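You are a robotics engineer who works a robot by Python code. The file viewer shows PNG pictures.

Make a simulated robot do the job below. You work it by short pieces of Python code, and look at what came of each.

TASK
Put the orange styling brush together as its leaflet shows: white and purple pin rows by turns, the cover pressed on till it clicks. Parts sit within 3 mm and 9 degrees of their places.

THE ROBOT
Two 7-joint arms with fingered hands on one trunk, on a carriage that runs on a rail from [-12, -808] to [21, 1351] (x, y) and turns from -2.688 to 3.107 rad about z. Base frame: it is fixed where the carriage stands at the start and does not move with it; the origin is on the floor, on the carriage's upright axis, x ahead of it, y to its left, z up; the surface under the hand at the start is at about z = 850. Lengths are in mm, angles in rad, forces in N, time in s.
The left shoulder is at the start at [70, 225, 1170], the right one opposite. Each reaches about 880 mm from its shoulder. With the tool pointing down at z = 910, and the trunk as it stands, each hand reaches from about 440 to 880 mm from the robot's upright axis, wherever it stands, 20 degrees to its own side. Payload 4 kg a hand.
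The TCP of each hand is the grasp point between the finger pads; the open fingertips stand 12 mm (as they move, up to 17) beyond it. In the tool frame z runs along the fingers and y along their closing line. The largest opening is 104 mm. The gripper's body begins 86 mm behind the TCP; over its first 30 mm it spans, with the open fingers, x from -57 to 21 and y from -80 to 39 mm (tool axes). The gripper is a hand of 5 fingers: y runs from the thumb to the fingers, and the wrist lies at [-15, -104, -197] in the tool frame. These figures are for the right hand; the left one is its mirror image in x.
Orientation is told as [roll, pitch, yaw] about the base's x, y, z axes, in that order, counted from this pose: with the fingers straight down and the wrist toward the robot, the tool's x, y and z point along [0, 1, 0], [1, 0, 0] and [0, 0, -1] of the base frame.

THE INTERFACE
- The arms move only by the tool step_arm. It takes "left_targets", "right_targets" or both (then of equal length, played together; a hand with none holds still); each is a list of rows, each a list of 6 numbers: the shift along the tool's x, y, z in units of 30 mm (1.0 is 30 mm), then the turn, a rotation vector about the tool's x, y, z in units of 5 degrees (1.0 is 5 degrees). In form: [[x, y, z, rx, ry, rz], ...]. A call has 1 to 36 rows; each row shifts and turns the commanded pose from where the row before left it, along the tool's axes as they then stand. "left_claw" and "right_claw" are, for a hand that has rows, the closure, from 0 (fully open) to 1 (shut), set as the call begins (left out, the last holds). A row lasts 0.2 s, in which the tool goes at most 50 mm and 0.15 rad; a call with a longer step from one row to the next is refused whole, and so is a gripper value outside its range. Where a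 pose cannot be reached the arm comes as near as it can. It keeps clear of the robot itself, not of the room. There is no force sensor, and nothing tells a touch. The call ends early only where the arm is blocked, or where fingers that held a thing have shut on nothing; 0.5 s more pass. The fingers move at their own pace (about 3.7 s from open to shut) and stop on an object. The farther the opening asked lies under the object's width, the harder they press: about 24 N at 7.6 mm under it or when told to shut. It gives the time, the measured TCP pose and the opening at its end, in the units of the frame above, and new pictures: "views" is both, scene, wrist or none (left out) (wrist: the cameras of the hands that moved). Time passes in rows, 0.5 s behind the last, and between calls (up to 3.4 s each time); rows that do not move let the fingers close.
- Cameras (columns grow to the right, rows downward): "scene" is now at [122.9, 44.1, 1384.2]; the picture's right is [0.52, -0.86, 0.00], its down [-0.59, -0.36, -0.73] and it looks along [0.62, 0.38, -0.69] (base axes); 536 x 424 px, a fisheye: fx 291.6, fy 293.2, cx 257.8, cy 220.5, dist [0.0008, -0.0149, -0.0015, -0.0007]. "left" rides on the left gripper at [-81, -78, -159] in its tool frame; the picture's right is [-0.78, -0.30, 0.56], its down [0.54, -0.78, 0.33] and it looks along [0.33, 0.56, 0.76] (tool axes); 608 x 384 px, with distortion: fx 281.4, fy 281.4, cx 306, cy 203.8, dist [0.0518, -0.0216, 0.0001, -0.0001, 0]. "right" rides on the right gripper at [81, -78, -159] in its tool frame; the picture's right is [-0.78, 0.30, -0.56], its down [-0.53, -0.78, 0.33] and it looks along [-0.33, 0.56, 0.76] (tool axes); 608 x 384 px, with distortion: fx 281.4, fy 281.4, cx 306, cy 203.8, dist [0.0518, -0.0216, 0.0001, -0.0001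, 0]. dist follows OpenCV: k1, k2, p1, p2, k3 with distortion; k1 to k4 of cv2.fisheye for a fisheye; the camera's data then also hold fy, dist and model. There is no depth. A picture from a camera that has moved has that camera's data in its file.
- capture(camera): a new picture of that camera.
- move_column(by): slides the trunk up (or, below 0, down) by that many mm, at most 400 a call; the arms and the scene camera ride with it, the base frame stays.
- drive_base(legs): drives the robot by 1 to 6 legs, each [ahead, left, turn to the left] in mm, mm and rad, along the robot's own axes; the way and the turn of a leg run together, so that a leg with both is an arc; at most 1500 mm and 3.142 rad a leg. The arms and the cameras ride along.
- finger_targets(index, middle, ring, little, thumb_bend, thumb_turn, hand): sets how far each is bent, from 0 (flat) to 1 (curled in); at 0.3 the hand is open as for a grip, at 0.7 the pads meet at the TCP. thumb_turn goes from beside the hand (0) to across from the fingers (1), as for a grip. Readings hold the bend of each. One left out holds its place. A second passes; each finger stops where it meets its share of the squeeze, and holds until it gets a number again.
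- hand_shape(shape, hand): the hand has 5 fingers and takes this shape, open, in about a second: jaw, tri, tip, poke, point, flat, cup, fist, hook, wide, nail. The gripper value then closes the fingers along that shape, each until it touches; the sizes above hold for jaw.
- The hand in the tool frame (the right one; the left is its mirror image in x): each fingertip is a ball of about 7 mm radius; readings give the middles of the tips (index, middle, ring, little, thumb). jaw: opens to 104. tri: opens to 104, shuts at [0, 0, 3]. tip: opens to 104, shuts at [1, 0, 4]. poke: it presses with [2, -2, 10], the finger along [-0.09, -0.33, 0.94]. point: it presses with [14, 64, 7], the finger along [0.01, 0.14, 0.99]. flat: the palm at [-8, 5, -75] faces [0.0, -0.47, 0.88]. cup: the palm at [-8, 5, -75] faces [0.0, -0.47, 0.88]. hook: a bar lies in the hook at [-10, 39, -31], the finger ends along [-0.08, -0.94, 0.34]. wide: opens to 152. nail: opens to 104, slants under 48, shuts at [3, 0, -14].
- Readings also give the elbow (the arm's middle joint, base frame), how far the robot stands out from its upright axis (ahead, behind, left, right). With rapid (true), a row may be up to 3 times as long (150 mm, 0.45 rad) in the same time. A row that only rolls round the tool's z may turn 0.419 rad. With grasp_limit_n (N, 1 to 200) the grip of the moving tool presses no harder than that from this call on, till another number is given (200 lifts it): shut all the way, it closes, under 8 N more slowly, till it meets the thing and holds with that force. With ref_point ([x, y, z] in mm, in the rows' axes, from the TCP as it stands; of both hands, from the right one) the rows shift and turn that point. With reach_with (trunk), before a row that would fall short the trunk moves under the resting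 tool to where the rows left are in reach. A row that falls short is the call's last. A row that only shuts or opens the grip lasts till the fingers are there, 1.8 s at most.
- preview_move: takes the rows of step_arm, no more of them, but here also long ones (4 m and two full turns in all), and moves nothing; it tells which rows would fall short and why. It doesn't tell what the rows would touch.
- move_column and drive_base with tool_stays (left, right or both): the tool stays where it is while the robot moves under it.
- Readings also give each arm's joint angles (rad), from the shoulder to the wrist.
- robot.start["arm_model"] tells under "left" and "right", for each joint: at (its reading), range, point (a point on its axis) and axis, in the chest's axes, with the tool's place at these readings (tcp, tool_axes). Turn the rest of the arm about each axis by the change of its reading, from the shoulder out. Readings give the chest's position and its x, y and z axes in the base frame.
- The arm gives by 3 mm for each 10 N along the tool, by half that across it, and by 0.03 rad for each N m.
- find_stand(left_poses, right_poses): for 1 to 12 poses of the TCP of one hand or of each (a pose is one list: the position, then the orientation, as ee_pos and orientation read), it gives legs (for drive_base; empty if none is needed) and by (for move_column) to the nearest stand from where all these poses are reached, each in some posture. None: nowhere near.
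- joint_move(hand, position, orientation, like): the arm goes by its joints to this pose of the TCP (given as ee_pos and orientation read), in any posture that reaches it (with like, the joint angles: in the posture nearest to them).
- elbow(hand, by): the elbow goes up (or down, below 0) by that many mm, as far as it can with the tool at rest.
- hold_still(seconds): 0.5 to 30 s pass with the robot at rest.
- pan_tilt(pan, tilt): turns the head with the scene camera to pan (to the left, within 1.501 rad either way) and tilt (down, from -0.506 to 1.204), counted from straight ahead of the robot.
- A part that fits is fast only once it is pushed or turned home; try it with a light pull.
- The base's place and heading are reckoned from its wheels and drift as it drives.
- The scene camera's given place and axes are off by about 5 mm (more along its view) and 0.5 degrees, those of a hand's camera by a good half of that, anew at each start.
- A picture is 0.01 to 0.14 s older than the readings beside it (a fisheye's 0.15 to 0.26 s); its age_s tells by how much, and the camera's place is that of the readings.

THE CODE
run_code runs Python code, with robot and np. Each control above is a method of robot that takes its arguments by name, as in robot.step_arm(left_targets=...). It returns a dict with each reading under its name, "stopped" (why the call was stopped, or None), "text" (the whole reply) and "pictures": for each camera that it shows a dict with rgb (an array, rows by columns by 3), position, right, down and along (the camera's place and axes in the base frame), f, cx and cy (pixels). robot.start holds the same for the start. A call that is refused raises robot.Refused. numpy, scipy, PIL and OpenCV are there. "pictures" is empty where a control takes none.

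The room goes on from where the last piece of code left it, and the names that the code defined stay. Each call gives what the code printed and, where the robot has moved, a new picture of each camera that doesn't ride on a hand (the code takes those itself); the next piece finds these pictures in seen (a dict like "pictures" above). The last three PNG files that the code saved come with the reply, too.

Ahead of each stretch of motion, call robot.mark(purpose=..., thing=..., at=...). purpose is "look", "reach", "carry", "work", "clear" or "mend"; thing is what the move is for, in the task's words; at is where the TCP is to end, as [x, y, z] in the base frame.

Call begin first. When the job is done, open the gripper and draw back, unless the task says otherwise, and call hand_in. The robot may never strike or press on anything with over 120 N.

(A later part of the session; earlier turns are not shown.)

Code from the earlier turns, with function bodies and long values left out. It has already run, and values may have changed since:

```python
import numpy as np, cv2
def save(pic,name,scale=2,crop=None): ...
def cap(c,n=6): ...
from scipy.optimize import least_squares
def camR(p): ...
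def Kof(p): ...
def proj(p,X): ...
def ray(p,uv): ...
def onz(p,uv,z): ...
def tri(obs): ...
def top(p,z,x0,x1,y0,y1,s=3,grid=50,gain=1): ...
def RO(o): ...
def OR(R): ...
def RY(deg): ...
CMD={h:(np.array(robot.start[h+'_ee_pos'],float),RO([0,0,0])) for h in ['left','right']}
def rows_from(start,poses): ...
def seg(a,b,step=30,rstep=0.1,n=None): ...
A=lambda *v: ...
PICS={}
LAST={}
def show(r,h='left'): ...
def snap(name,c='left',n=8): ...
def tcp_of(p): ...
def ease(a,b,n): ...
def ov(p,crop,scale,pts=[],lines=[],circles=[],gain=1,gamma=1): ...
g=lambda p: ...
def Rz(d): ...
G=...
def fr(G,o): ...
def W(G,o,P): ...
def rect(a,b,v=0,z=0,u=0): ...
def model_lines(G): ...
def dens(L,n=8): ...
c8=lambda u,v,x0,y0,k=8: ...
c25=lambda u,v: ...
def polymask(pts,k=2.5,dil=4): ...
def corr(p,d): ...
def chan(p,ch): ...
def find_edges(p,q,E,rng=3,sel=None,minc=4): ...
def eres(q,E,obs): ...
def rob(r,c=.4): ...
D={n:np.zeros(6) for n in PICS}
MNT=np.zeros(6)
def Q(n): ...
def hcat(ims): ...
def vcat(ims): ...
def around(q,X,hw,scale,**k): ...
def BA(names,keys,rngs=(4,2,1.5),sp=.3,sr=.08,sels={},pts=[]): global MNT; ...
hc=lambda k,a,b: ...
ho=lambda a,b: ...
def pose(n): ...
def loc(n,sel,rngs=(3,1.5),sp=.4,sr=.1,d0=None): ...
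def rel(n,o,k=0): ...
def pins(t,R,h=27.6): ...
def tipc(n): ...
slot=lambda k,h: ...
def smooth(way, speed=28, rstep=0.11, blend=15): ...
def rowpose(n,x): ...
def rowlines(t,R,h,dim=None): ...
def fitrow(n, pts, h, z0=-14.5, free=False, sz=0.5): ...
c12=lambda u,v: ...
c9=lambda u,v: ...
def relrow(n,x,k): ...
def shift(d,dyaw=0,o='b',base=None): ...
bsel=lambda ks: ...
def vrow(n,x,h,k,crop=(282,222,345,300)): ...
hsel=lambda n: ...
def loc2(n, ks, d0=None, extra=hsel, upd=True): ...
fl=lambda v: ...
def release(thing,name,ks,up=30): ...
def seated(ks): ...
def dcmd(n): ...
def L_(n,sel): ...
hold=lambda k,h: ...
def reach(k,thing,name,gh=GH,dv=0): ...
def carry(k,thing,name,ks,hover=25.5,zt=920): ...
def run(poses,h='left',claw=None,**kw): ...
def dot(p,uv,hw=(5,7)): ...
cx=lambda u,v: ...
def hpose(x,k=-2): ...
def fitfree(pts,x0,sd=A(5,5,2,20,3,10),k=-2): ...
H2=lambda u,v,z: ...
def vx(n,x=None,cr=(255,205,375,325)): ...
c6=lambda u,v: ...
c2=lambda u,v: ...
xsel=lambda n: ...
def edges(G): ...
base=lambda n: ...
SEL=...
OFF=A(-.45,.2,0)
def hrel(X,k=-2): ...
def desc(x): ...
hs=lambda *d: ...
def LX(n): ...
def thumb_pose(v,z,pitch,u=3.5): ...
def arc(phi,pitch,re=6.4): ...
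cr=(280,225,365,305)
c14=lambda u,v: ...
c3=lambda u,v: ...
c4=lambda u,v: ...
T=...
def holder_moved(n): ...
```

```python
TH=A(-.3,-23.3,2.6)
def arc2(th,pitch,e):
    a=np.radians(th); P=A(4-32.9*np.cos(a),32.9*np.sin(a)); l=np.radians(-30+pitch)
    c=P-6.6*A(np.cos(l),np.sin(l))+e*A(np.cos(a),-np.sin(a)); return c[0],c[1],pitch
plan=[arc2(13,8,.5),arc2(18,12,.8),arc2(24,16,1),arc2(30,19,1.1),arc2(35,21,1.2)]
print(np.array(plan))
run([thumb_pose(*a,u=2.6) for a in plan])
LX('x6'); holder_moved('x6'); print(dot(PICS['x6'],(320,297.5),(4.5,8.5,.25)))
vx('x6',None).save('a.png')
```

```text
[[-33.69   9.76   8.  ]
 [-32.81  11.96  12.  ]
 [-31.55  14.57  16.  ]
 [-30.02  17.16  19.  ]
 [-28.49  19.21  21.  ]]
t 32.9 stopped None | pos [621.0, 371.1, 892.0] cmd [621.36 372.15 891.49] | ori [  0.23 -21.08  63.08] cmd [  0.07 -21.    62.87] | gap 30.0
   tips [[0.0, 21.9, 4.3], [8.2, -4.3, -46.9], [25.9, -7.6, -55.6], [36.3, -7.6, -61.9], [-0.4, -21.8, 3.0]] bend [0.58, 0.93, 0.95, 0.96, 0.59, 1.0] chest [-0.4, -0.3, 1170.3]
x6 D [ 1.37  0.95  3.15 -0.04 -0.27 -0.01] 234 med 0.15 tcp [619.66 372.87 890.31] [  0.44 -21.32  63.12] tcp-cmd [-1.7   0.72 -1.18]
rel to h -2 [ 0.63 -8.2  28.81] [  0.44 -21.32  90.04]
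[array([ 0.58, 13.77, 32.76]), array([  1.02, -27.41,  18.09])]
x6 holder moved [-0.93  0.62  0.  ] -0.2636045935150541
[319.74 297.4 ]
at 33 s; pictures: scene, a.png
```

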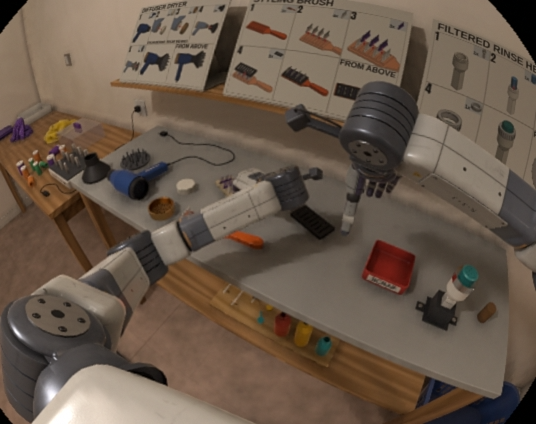

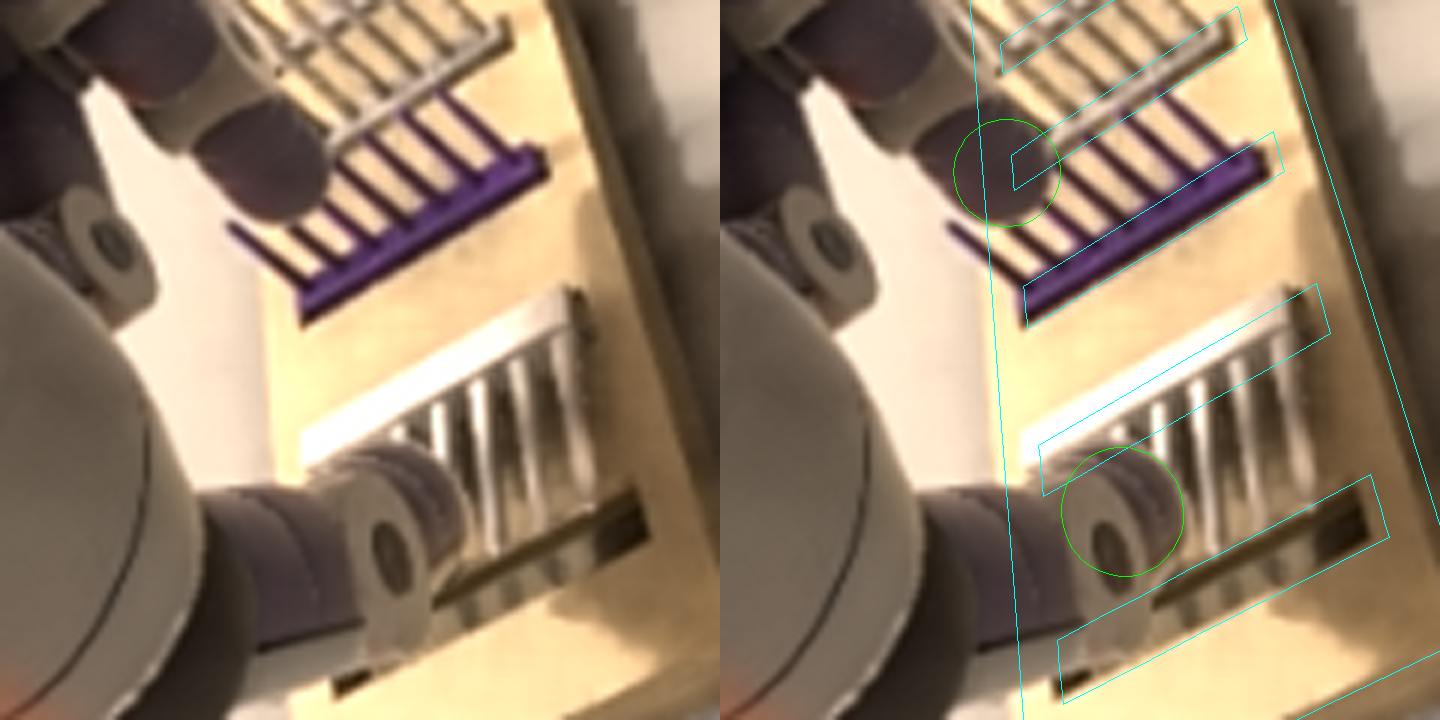

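```python
r=robot.hand_shape(shape='nail',hand='left'); LAST['r']=r; show(r)
r=run([CMD['left']],claw=0.74)
if r['left_finger_gap']>31: r=run([CMD['left']]*3)
def LX(n,new=True):
    if new: snap(n)
    best=None; p=PICS[n]; E=edges(G); dc=dcmd(n)
    for du in (-1.5,0,1.5):
        for dv in (-1.5,0,1.5):
            d=dc+A(du,dv,0,0,-.2,-.1); ob=find_edges(p,corr(corr(p,d),MNT),E,1.5,SEL['x2']); sc=sum(min(o[4],25) for o in ob)
            if best is None or sc>best[0]: best=(sc,d)
    loc(n,SEL['x2'],sp=.8,sr=.12,d0=best[1],rngs=(1.8,1.3)); rel(n,'h',-2); print([hrel(c[0]) for c in tipc(n)])
LX('x7')
cr=(230,205,375,335)
hcat([ov(Q('x7'),cr,6,gain=1.3),ov(Q('x7'),cr,6,gain=1.3,circles=tipc('x7'),pts=[H2(u,-28.7,4.7) for u in np.arange(-17.7,19,6)]+[H2(21.4,3.7,2.9),H2(-20.8,3.8,2.9)],lines=dens(model_lines(G)[8:16]))]).save('a.png')
around(Q('x7'),tipc('x7')[1][0],40,14,gain=1.5,circles=[(tipc('x7')[1][0],7)]).save('b.png')
```

```text
t 33.8 stopped None | pos [620.8, 371.4, 891.8] cmd [621.36 372.15 891.49] | ori [  0.23 -21.03  63.14] cmd [  0.07 -21.    62.87] | gap 93.6
   tips [[-0.6, 53.9, 3.4], [8.5, -4.0, -47.0], [25.9, -7.6, -55.6], [36.3, -7.6, -61.9], [0.6, -59.6, 2.6]] bend [0.33, 0.93, 0.95, 0.96, 0.35, 0.98] chest [-0.5, -0.1, 1170.3]
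t 35.8 stopped None | pos [620.9, 371.3, 891.8] cmd [621.36 372.15 891.49] | ori [  0.11 -21.03  63.14] cmd [  0.07 -21.    62.87] | gap 26.6
   tips [[-2.4, 19.2, -14.5], [8.7, -4.2, -48.5], [25.9, -7.6, -55.6], [37.4, -8.2, -62.3], [-1.6, -21.9, -15.3]] bend [0.71, 0.94, 0.96, 0.97, 0.5, 1.0] chest [-0.5, -0.1, 1170.3]
x7 D [ 1.87  0.37  2.91 -0.04 -0.15  0.03] 248 med 0.19 tcp [620.28 372.92 890.23] [  0.38 -21.14  63.07] tcp-cmd [-1.08  0.78 -1.26]
rel to h -2 [ 1.15 -7.86 28.73] [  0.38 -21.14  89.99]
[array([ 3.65,  4.82, 49.16]), array([  2.85, -33.8 ,  35.09])]
at 36 s; pictures: scene, a.png, b.png
```

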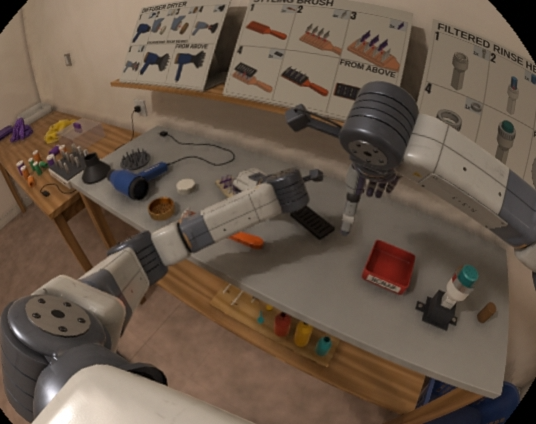

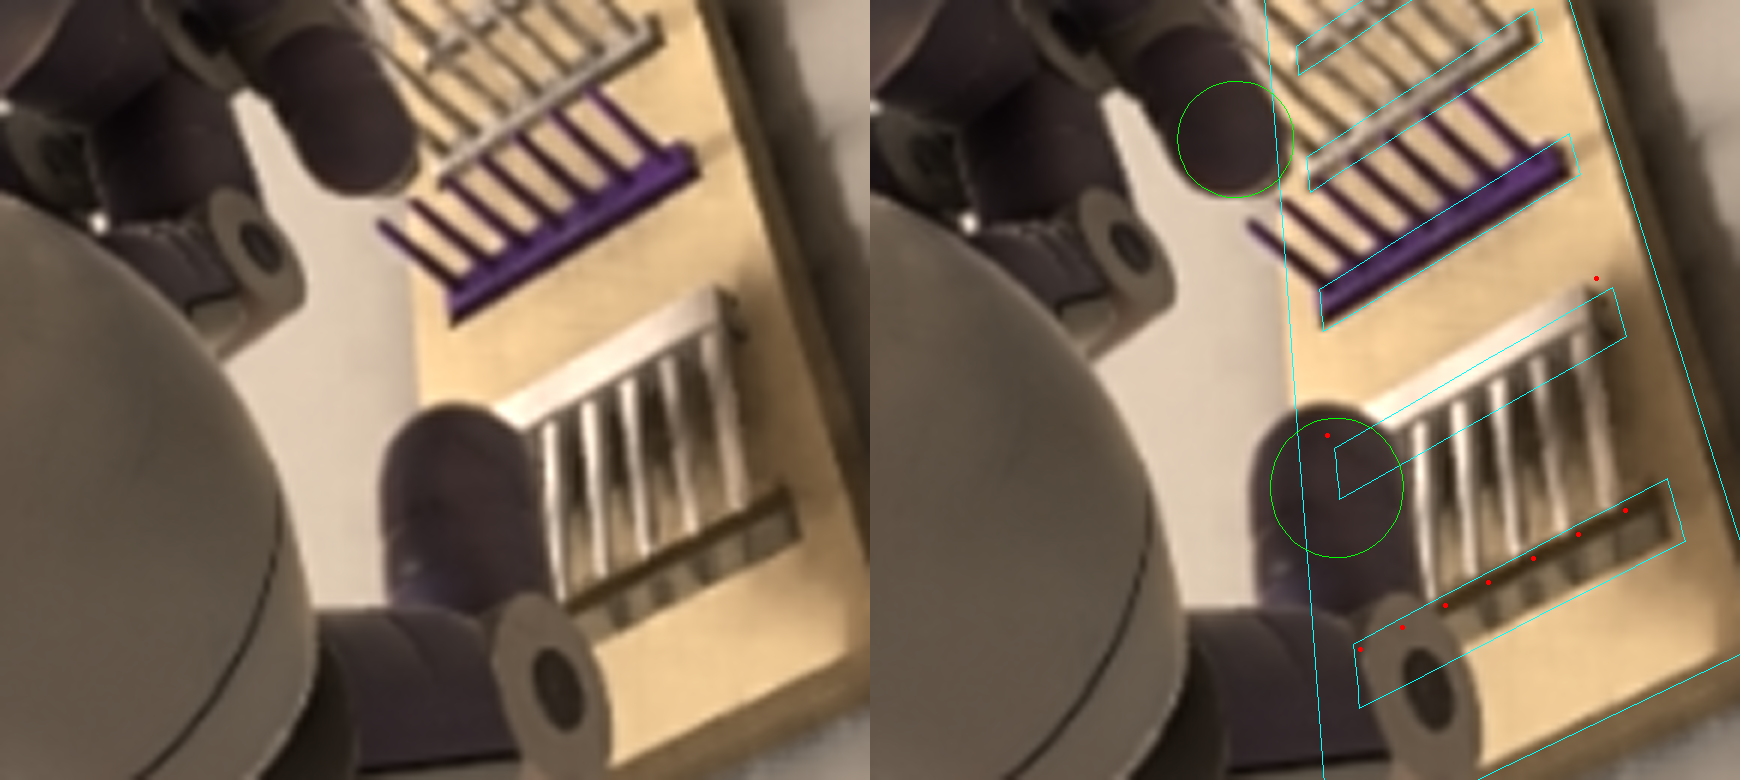

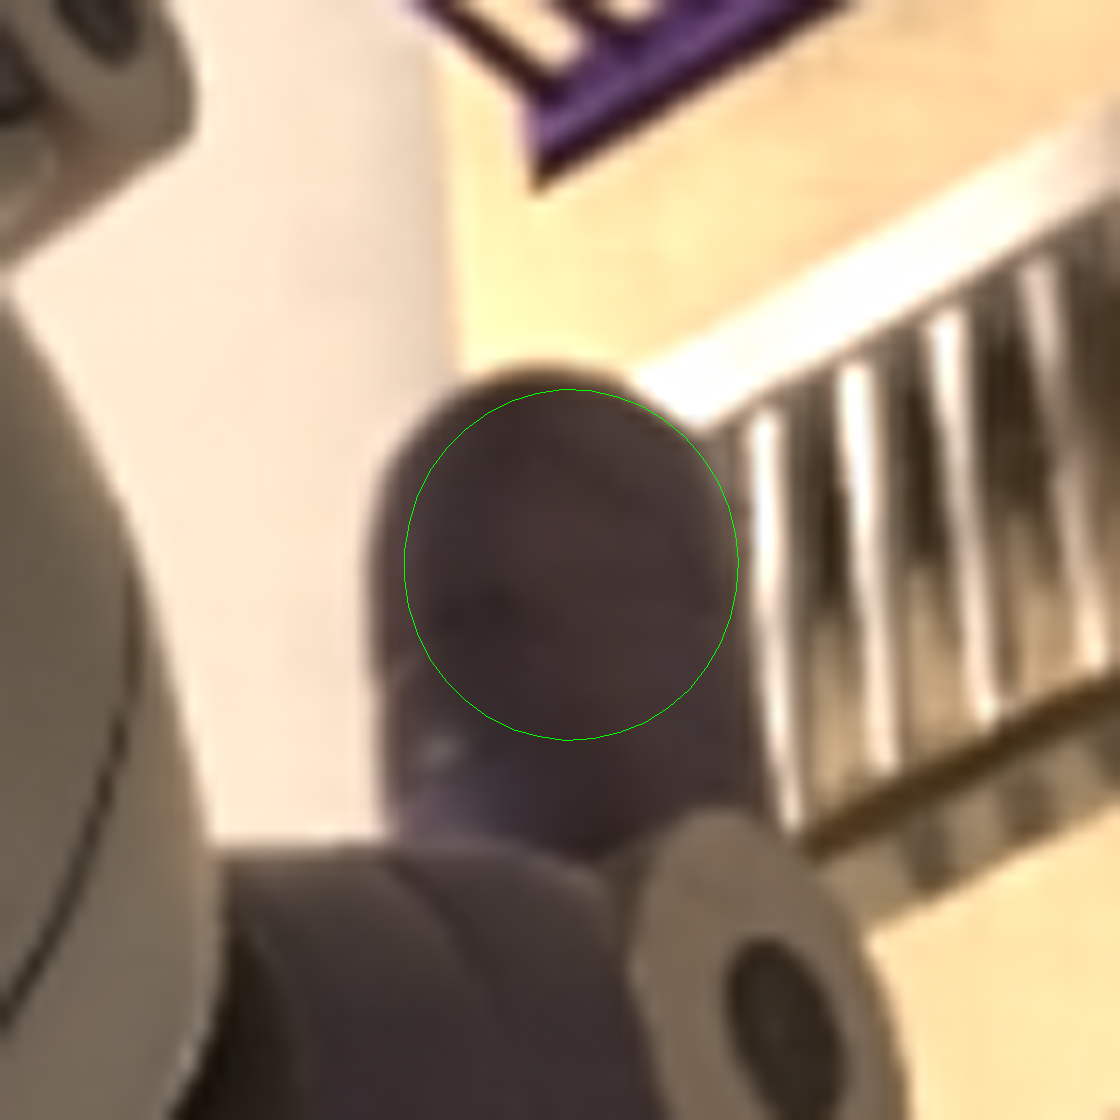

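```python
c7=lambda u,v:c8(u,v,230,205,6)
pp7=[(hc(-3,1,1),c7(786,484)),(hc(-3,1,-1),c7(802,539)),(hc(-2,1,1),c7(733,287)),(hc(-2,1,-1),c7(747,337)),(hc(-1,-1,-1),c7(452,329)),(hc(-1,1,-1),c7(701,174)),(hc(0,1,-1),c7(665,42)),(hc(0,-1,-1),c7(441,193)),(ho(1,-1),c7(846,655))]
d0=dcmd('x7')
so=least_squares(lambda d:np.r_[(d-d0)/A(2,2,2,.3,.3,.3),np.concatenate([(proj(corr(corr(PICS['x7'],d),MNT),fn(G))-uv)/.5 for fn,uv in pp7])],d0)
D['x7']=so.x; print(so.x,so.fun[6:]*.5); rel('x7','h',-2); print(pose('x7')[0]-CMD['left'][0])
ov(Q('x7'),(170,90,608,384),3,lines=dens(model_lines(G)),circles=tipc('x7'),gain=1.2).save('b.png')
t,R=pose('x7'); uv=dot(PICS['x7'],(322,319.5),(4.5,8.5,.25)); d=R.T@ray(Q('x7'),uv)[0]; c=R.T@(Q('x7')['position']-t); print('thumb DIP',c+d*(-8.5-c[0])/d[0])
```

```text
[ 2.98 -0.29  0.34 -0.63 -1.08 -0.51] [-1.55 -0.39 -1.6   0.96 -0.61  0.63 -0.88  0.62 -0.71 -0.06  0.08  0.63  0.61  0.4  -0.45 -0.46  4.43 -1.94]
rel to h -2 [ 3.76 -9.81 29.67] [  0.57 -21.36  91.11]
[ 0.36 -2.14 -0.32]
thumb DIP [ -8.5  -44.3  -23.08]
at 36 s; pictures: b.png
```

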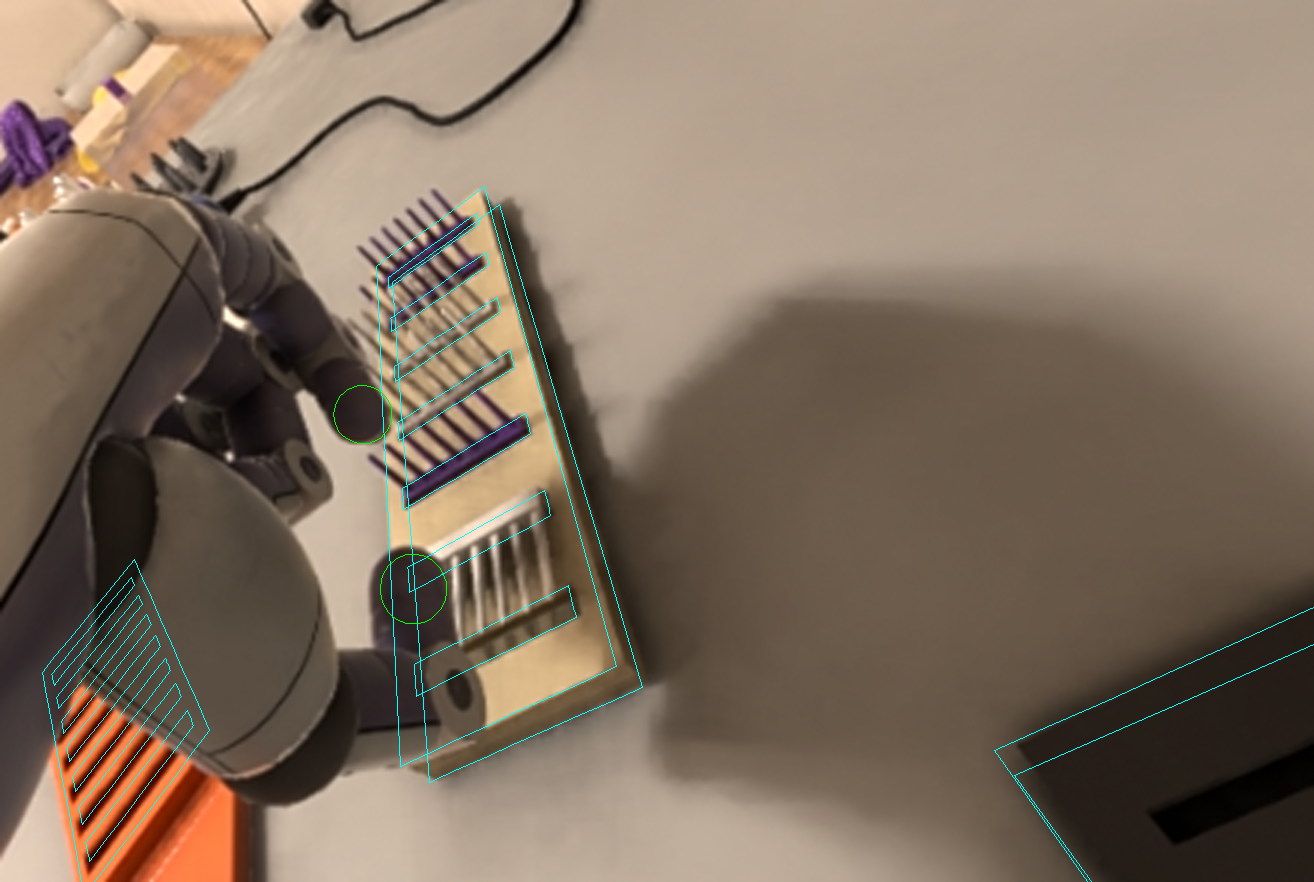

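```python
def locH(n,sel,pts=[],d0=None,rngs=(3,2,1.3),obj='h',upd=True,sm=(3,3,1.5)):
    p=PICS[n]; d0=dcmd(n) if d0 is None else d0; x0=np.r_[d0,0,0,0]; x=x0.copy(); S=A(.8,.8,.8,.15,.15,.15,*sm)
    def gg(x):
        g=dict(G); g[obj+'x']+=x[6];g[obj+'y']+=x[7];g[obj+'yaw']+=x[8]; return g
    qq=lambda x:corr(corr(p,x[:6]),MNT)
    pr=lambda x:np.concatenate([(proj(qq(x),fn(gg(x)))-uv)/.6 for fn,uv in pts]) if pts else []
    if pts: x=least_squares(lambda y:np.r_[(y-x0)/S,pr(y)],x).x
    for rng in rngs:
        ob=find_edges(p,qq(x),edges(gg(x)),rng,sel)
        so=least_squares(lambda y:np.r_[(y-x0)/S,pr(y),rob(eres(qq(y),edges(gg(y)),ob),max(.4,rng/3))/.6],x); x=so.x
    D[n]=x[:6]; print(n,len(ob),'med',np.median(np.abs(eres(qq(x),edges(gg(x)),ob))).round(2),obj,'moved',fr(G,obj)[1].T@np.r_[x[6:8],0],round(x[8],2),'tcp-cmd',pose(n)[0]-p['cmd'][0])
    if upd: G.update(gg(x))
G_h0=dict(G)
XS=lambda n:SEL['x2'](n) or n.startswith('bs') or n in('ht_3','ht_0')
locH('x7',XS,pp7[:-1]+[(lambda g:W(g,'c',[-g['cA']/2,g['cB']/2,0]),c8(1013,745,170,90,3))],rngs=(2,1.3))
rel('x7','h',-2)
ov(Q('x7'),(170,90,608,384),3,lines=dens(model_lines(G)),circles=tipc('x7'),gain=1.2).save('b.png')
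def vx2(n,cr=(240,215,370,335)):
    return hcat([ov(Q(n),cr,6,gain=1.3),ov(Q(n),cr,6,gain=1.3,circles=tipc(n),pts=[H2(u,-28.7,4.7) for u in np.arange(-17.7,19,6)]+[H2(21.4,3.7,2.9),H2(-20.8,3.8,2.9)],lines=dens(model_lines(G)[8:16]))])
vx2('x7').save('a.png')
```

```text
x7 264 med 0.13 h moved [0.28 1.31 0.  ] -0.38 tcp-cmd [ 0.05 -0.2  -0.08]
rel to h -2 [ 2.75 -9.52 29.92] [  0.19 -21.05  90.39]
at 36 s; pictures: b.png, a.png
```

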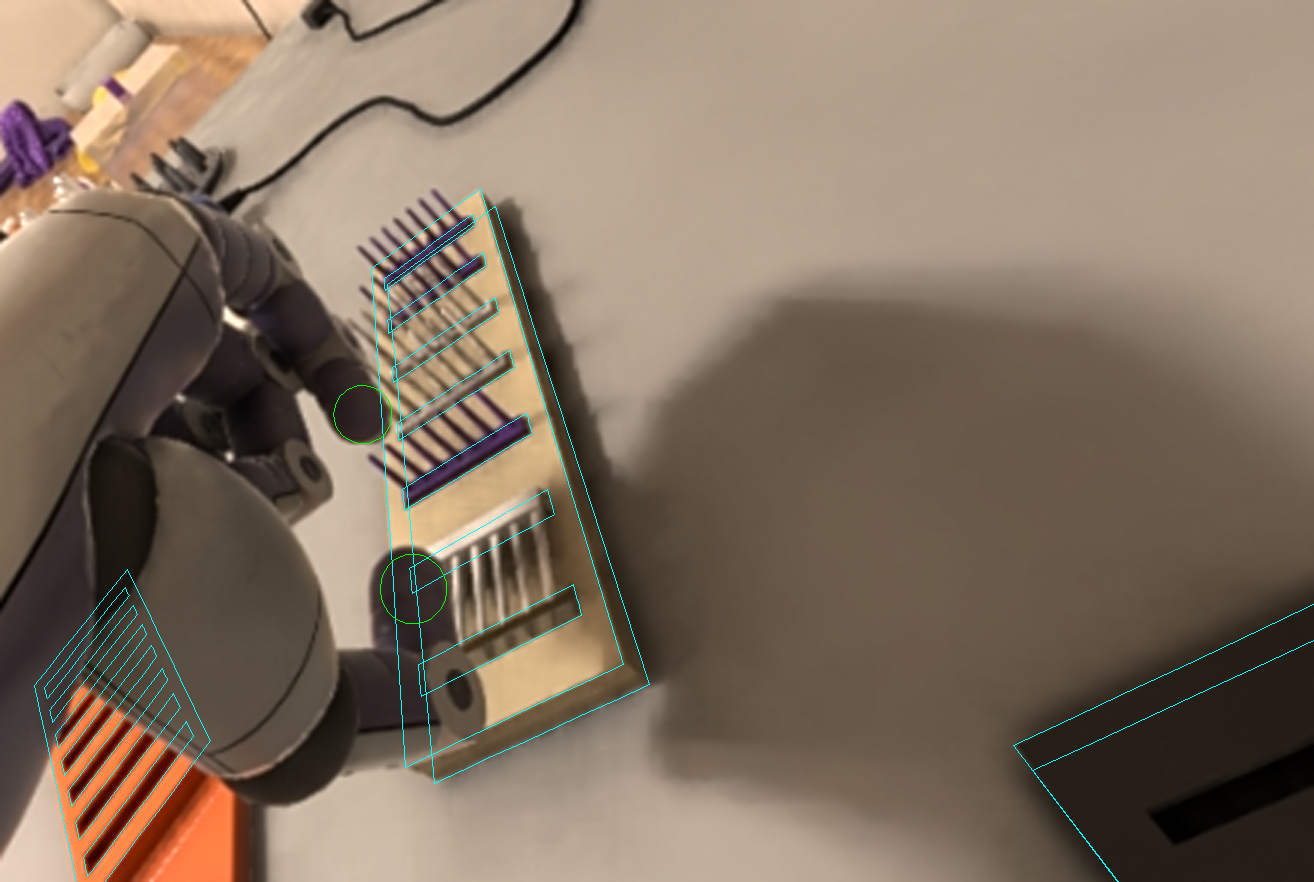

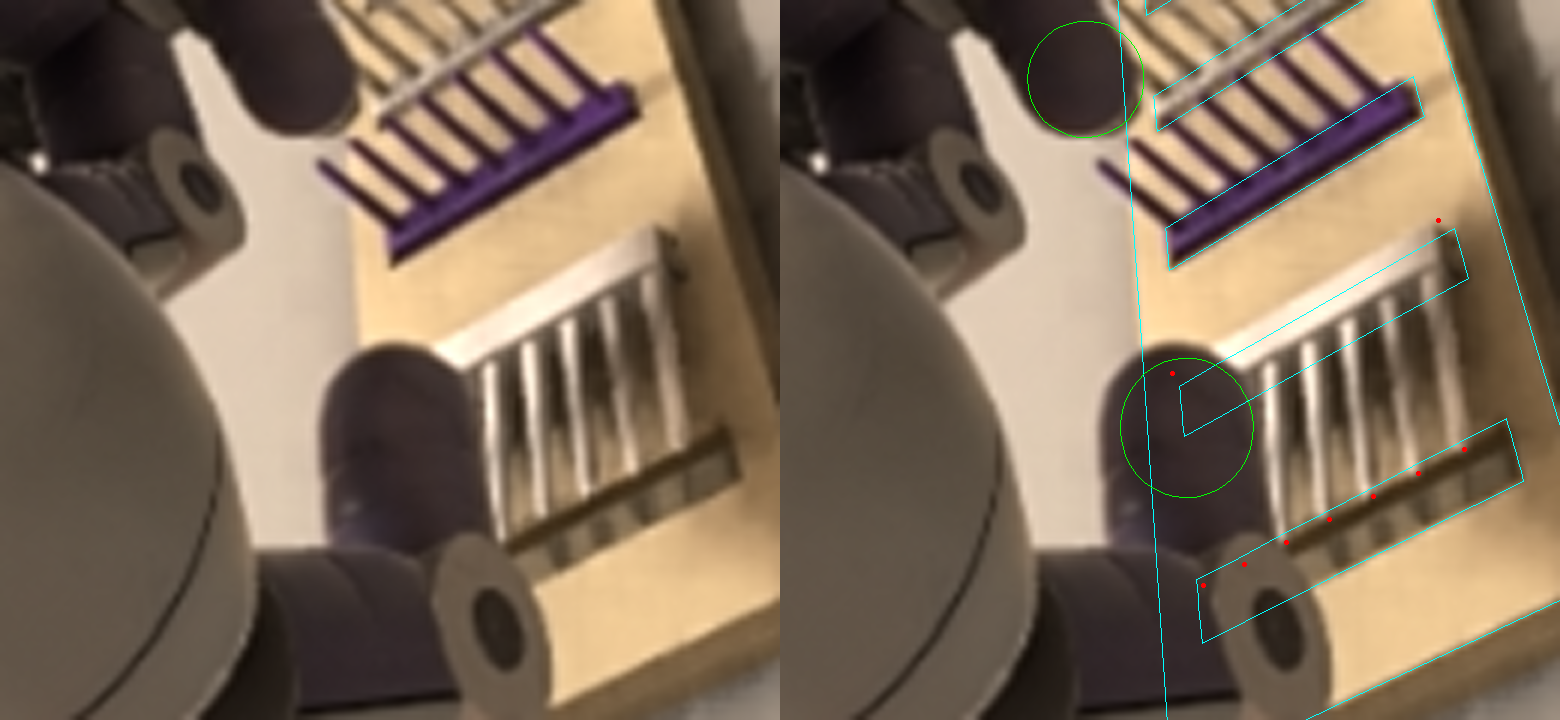

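```python
TH=A(-1.0,-21.7,-15.6); OX=A(.1,0,0); RS=RY(G['hyaw']+90)
t,R=pose('x7'); print(hrel(t+R@TH))
pl=smooth([CMD['left'],thumb_pose(-41,16,10,u=1.5),thumb_pose(-40.5,8,9,u=1.5)],blend=6,speed=12)+[thumb_pose(-38.5,7.4,9,u=1.5),thumb_pose(-36.5,7.4,9,u=1.5)]
print(robot.preview_move(left_targets=rows_from(CMD['left'],pl))['text'])
run(pl)
snap('x8'); locH('x8',XS,sm=(.5,.5,.3)); rel('x8','h',-2); t,R=pose('x8'); print('thumb',hrel(t+R@TH),dot(PICS['x8'],(322,319.5),(4.5,8.5,.25)),dot(PICS['x7'],(322,319.5),(4.5,8.5,.25)))
vx2('x8',(230,200,360,335)).save('a.png')
```

```text
[  3.98 -35.37  36.68]
every row is in reach
left fingertips at the last pose, as now bent (base frame): [[627.0, 385.0, 874.0], [605.0, 364.0, 904.0], [588.0, 368.0, 911.0], [577.0, 372.0, 917.0], [608.0, 348.0, 868.0]]
t 37.6 stopped None | pos [617.5, 370.2, 856.9] cmd [617.89 370.22 856.89] | ori [ 0.17 -9.45 62.74] cmd [ 0.   -9.   62.71] | gap 26.6
   tips [[-2.0, 20.5, -12.7], [8.7, -4.2, -48.5], [25.9, -7.6, -55.6], [37.4, -8.2, -62.3], [-1.6, -21.9, -15.3]] bend [0.71, 0.93, 0.95, 0.96, 0.5, 1.0] chest [-0.5, -0.0, 1170.3]
x8 93 med 0.1 h moved [-0.24  0.2   0.  ] -0.02 tcp-cmd [0.59 0.4  0.71]
rel to h -2 [  1.02 -12.25  -3.9 ] [ 0.06 -9.34 90.13]
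thumb [  2.09 -36.19   7.97] [322.41 318.83] [322.56 319.34]
at 38 s; pictures: scene, a.png
```

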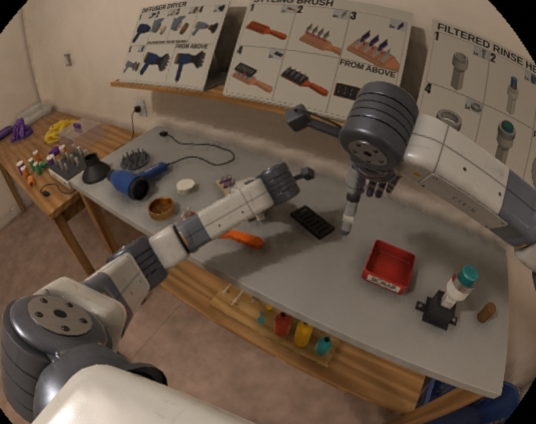

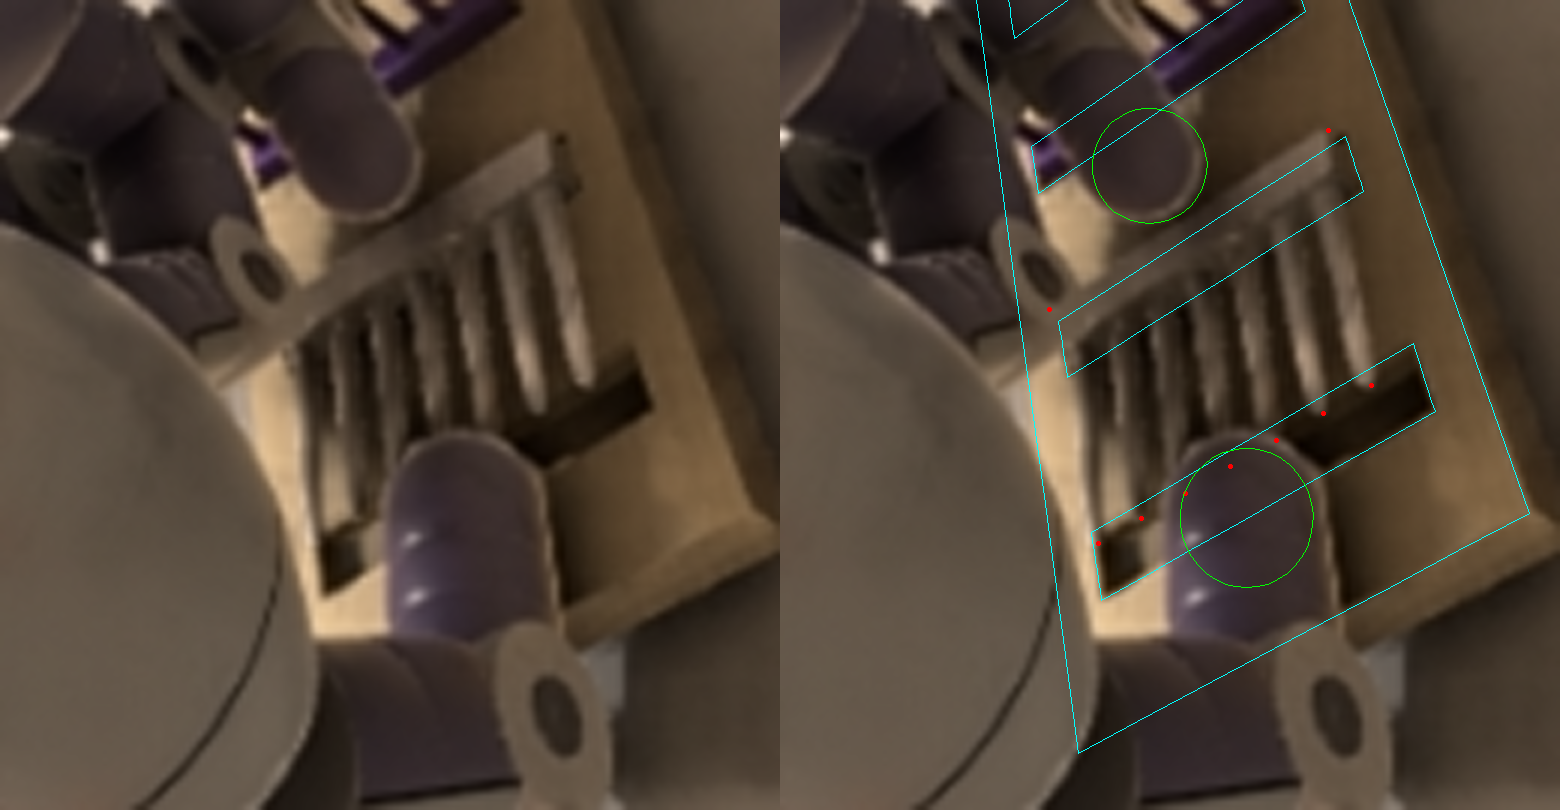

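```python
OX=A(.4,.3,.3)
plan=[(-34.2,7.6),(-32.3,9.0),(-30.6,11.3),(-29,14.1),(-27.3,16.8),(-25.3,19.6),(-23,22.2),(-20.4,24.7),(-18.3,26.2)]
run([thumb_pose(v,z,9,u=1.5) for v,z in plan])
snap('x9')
def presearch(n,sel,rng=np.arange(-1,9,1.)):
    p=PICS[n]; q=corr(corr(p,dcmd(n)),MNT); best=None; dv=fr(G,'h')[1][:,1]
    for s in rng:
        g=dict(G); g['hx']+=dv[0]*s; g['hy']+=dv[1]*s
        ob=find_edges(p,q,edges(g),1.2,lambda m:m[0] in 'hH' and sel(m)); sc=sum(min(o[4],25) for o in ob)
        if best is None or sc>best[0]: best=(sc,s,g)
    print('holder slid about',best[1]); G.update(best[2])
presearch('x9',XS); locH('x9',XS); rel('x9','h',-2); t,R=pose('x9'); print('thumb',hrel(t+R@TH),dot(PICS['x9'],(322,319.5),(4.5,8.5,.25)))
vx2('x9',(240,215,370,345)).save('a.png')
```

```text
t 39.7 stopped None | pos [624.6, 386.7, 875.2] cmd [625.79 386.4  875.39] | ori [ 0.17 -9.45 62.85] cmd [-0.   -9.   62.71] | gap 26.5
   tips [[-2.0, 20.5, -12.7], [8.7, -4.2, -48.5], [25.9, -7.6, -55.6], [37.4, -8.2, -62.3], [-2.6, -21.6, -15.1]] bend [0.71, 0.93, 0.95, 0.96, 0.5, 1.0] chest [-0.6, -0.0, 1170.3]
holder slid about 5.0
x9 202 med 0.1 h moved [0.32 0.44 0.  ] -0.18 tcp-cmd [0.12 0.28 0.47]
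rel to h -2 [ 0.11 -0.02 14.36] [ 0.14 -9.37 90.26]
thumb [  1.26 -23.97  26.21] [322.17 317.44]
at 40 s; pictures: scene, a.png
```

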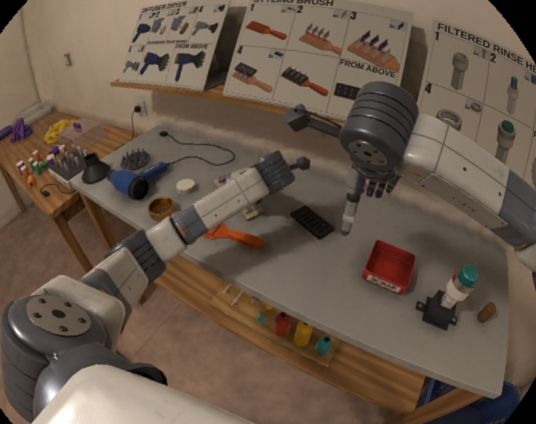

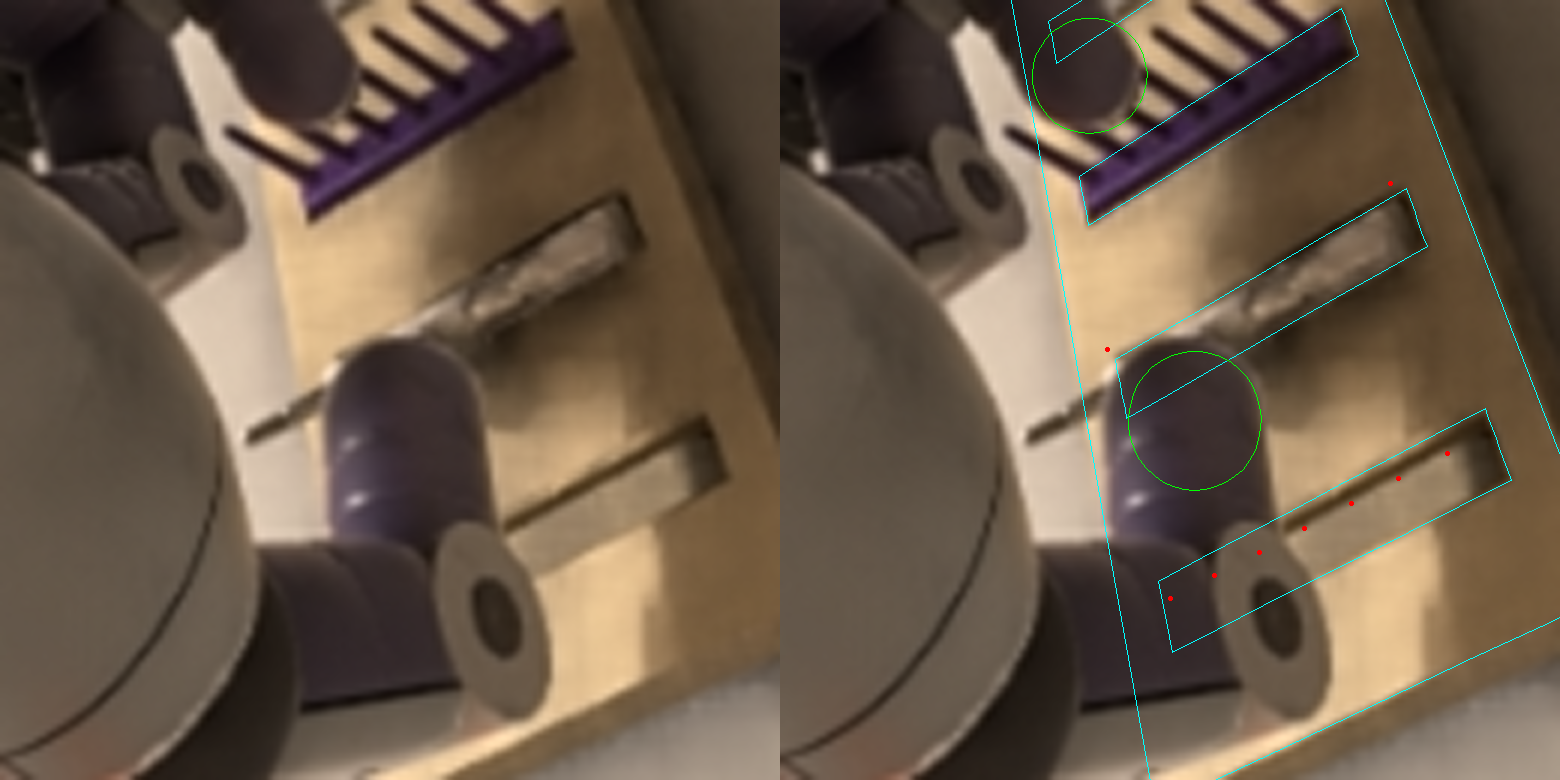

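```python
t,R=pose('x9'); OX=t-CMD['left'][0]
cur=hrel(t+R@TH)
run([shift([0,v-cur[1],z-cur[2]],o='h') for v,z in [(-22,27),(-19,27.9),(-16,28.3),(-13.5,28.3),(-11.8,28.3),(-10.5,28.3)]])
snap('x10'); locH('x10',XS); rel('x10','h',-2); t,R=pose('x10'); print('thumb',hrel(t+R@TH))
cr=(240,215,370,345)
hcat([ov(Q('x10'),cr,6,gain=1.3),ov(Q('x10'),cr,6,gain=1.3,lines=dens(model_lines(G)[8:16])+pins(hold(-2,0),fr(G,'h')[1],28))]).save('a.png')
```

```text
t 41.2 stopped None | pos [631.2, 399.3, 877.9] cmd [632.01 398.34 877.48] | ori [ 0.17 -9.45 62.85] cmd [-0.   -9.   62.71] | gap 26.5
   tips [[-2.0, 20.5, -12.7], [8.7, -4.2, -48.5], [25.9, -7.6, -55.6], [37.4, -8.2, -62.3], [-2.6, -21.6, -15.1]] bend [0.71, 0.93, 0.95, 0.96, 0.5, 1.0] chest [-0.5, -0.1, 1170.3]
x10 180 med 0.11 h moved [ 0.01 -0.16  0.  ] -0.21 tcp-cmd [ 0.85  0.47 -0.01]
rel to h -2 [ 0.82 14.12 15.96] [ 0.09 -9.31 90.42]
thumb [ 2.02 -9.81 27.84]
at 41 s; pictures: scene, a.png
```

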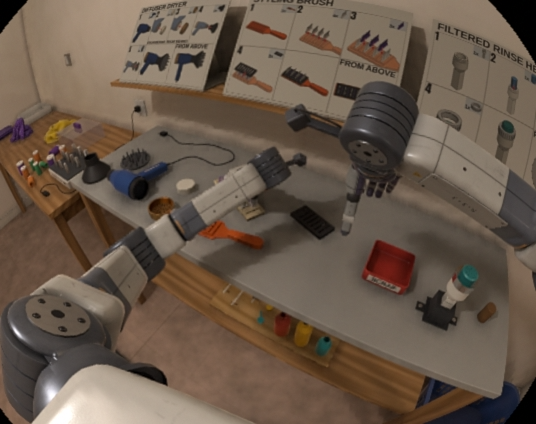

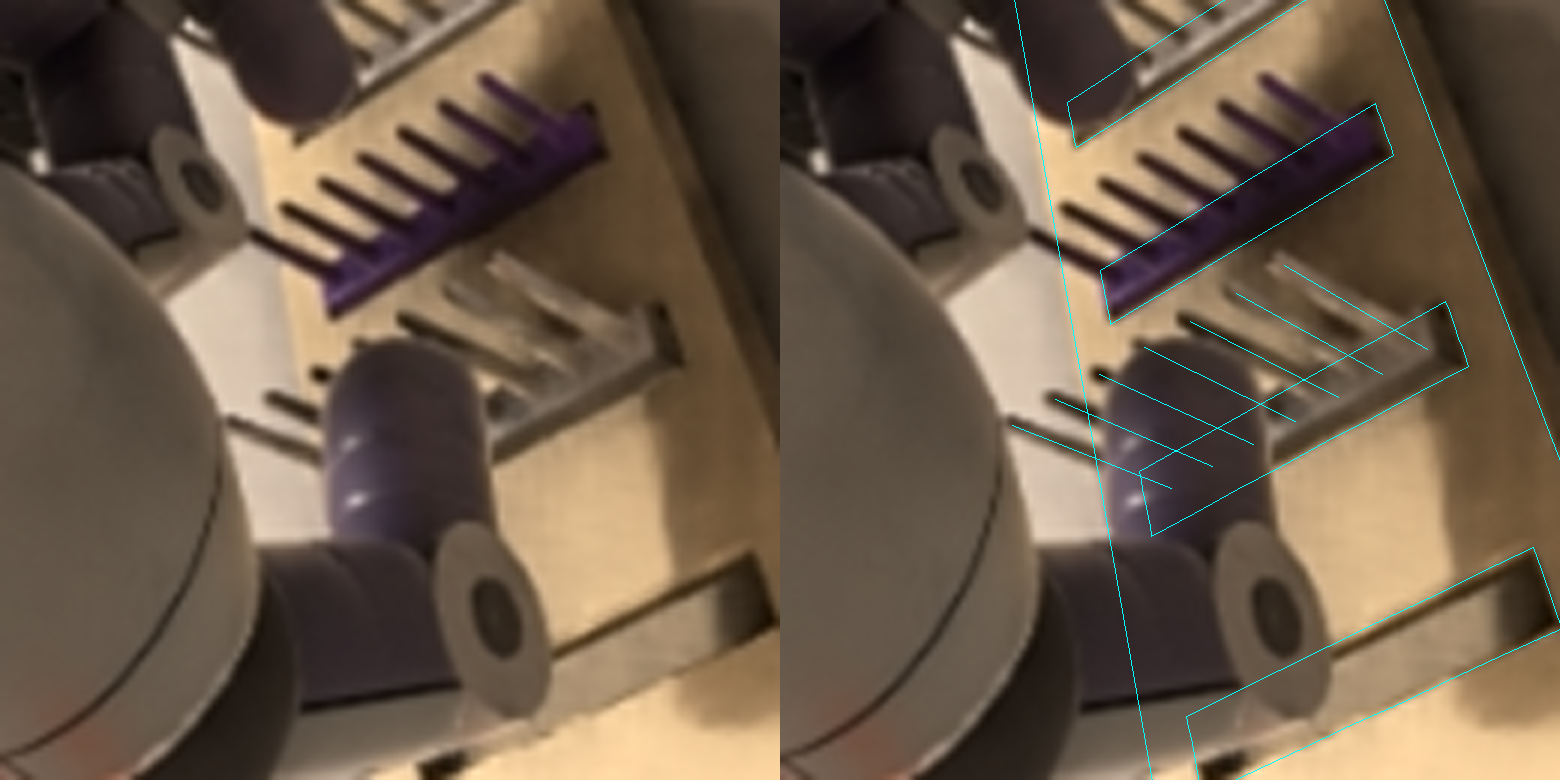

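```python
RH=RY(G['hyaw']); RS=RY(G['hyaw']+90)
robot.mark(purpose='reach',thing='second white pin row',at=fl(hold(-2,15)))
run(smooth([CMD['left'],shift([0,-5,14],o='h'),(H2(0,2,56),RY(G['hyaw']+70))],blend=8,speed=22,rstep=.145))
r=robot.hand_shape(shape='tip',hand='left')
run(smooth([CMD['left'],(hold(-2,46)-OFF,RH)],rstep=.148),claw=0.5)
HS=lambda ks:(lambda n:n[0] in 'hc' or any(n.startswith('Hs%d_'%k) for k in ks))
snap('h2'); locH('h2',HS([-3])); rel('h2','h',-2)
def vh(n,k,cr=(270,215,400,330),h=28.3):
    return hcat([ov(Q(n),cr,6,gain=1.4),ov(Q(n),cr,6,gain=1.4,circles=tipc(n),lines=dens(model_lines(G)[8:16])+pins(hold(k,0),fr(G,'h')[1],h))])
vh('h2',-2).save('a.png')
def dots(n):
    op=PICS[n]['r']['left_finger_gap']>44
    i=dot(PICS[n],(291,200) if op else (295,208.5),(2.5,5,.6)); th=dot(PICS[n],(325,316) if op else (320.7,301.7),(4.5,8.5,.25))
    t,R=pose(n); o=[]
    for uv,z in((i,-14.7),(th,-16)):
        d=R.T@ray(Q(n),uv)[0]; c=R.T@(Q(n)['position']-t); o.append((c+d*(z-c[2])/d[2])[:2])
    print('dots',o); return o
dots('h2')
```

```text
t 43.1 stopped None | pos [626.2, 389.2, 919.8] cmd [626.5  388.47 917.5 ] | ori [ 0.34  0.06 42.28] cmd [ 0.    0.   42.29] | gap 26.5
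   tips [[-2.0, 20.5, -12.7], [7.9, -4.1, -47.4], [25.9, -7.6, -55.6], [37.4, -8.2, -62.3], [-2.6, -21.6, -15.1]] bend [0.71, 0.93, 0.95, 0.96, 0.5, 1.0] chest [-0.5, -0.1, 1170.3]
t 47.2 stopped None | pos [626.9, 387.5, 908.3] cmd [626.02 386.5  907.5 ] | ori [ -0.06   0.23 -27.67] cmd [  0.     0.   -27.71] | gap 52.1
   tips [[-0.1, 33.4, 4.0], [7.9, -4.1, -47.4], [25.9, -7.6, -55.6], [37.4, -8.2, -62.3], [-0.3, -33.7, 3.4]] bend [0.5, 0.93, 0.95, 0.96, 0.5, 1.0] chest [-0.5, -0.1, 1170.3]
h2 422 med 0.1 h moved [-1.07  0.13  0.  ] 0.47 tcp-cmd [-0.93  0.92  0.9 ]
rel to h -2 [-0.15  0.28 46.9 ] [-0.13  0.21 -0.44]
dots [array([-9.81, 37.55]), array([ -6.74, -41.25])]
at 47 s; pictures: scene, a.png
```

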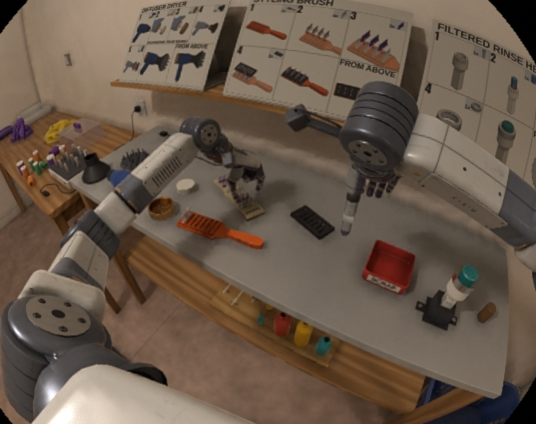

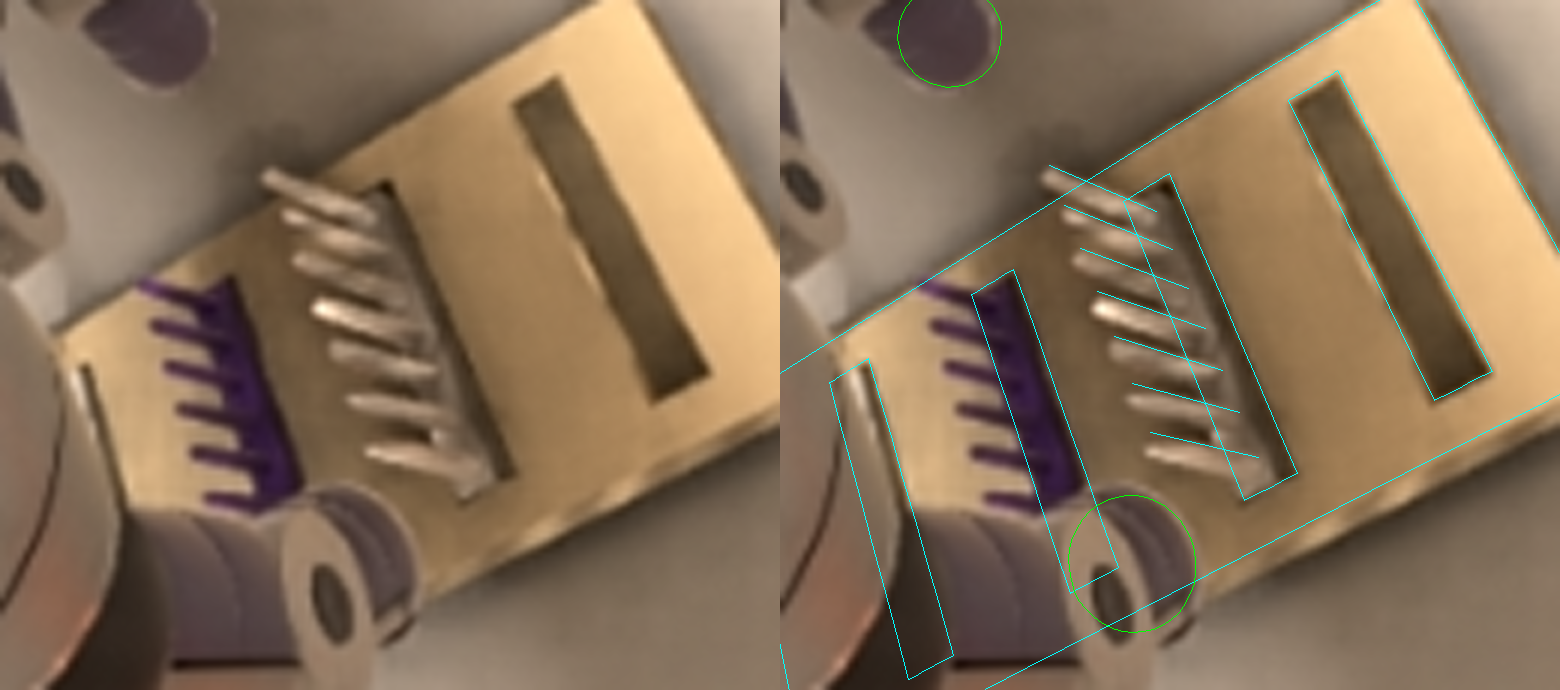

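```python
loc('x10',lambda n:n[0] in 'hH' and XS(n) or n in('Hs-2_1','hs-2_0','Hs-1_1'),sp=1.5,sr=.2,d0=D['x10'],rngs=(2.5,1.5)); rel('x10','h',-2)
ov(Q('x10'),(270,220,375,325),13,gain=1.4,lines=dens(model_lines(G)[8:11])).save('a.png')
ov(Q('h2'),(285,222,395,307),13,gain=1.5,lines=dens(model_lines(G)[8:11])).save('b.png')
```

```text
x10 D [ 0.88 -0.38  0.29  0.03  0.07 -0.08] 113 med 0.18 tcp [632.4  399.21 877.32] [ 0.04 -9.38 62.82] tcp-cmd [ 0.4   0.87 -0.15]
rel to h -2 [ 0.96 14.12 15.82] [ 0.04 -9.38 90.06]
at 47 s; pictures: a.png, b.png
```

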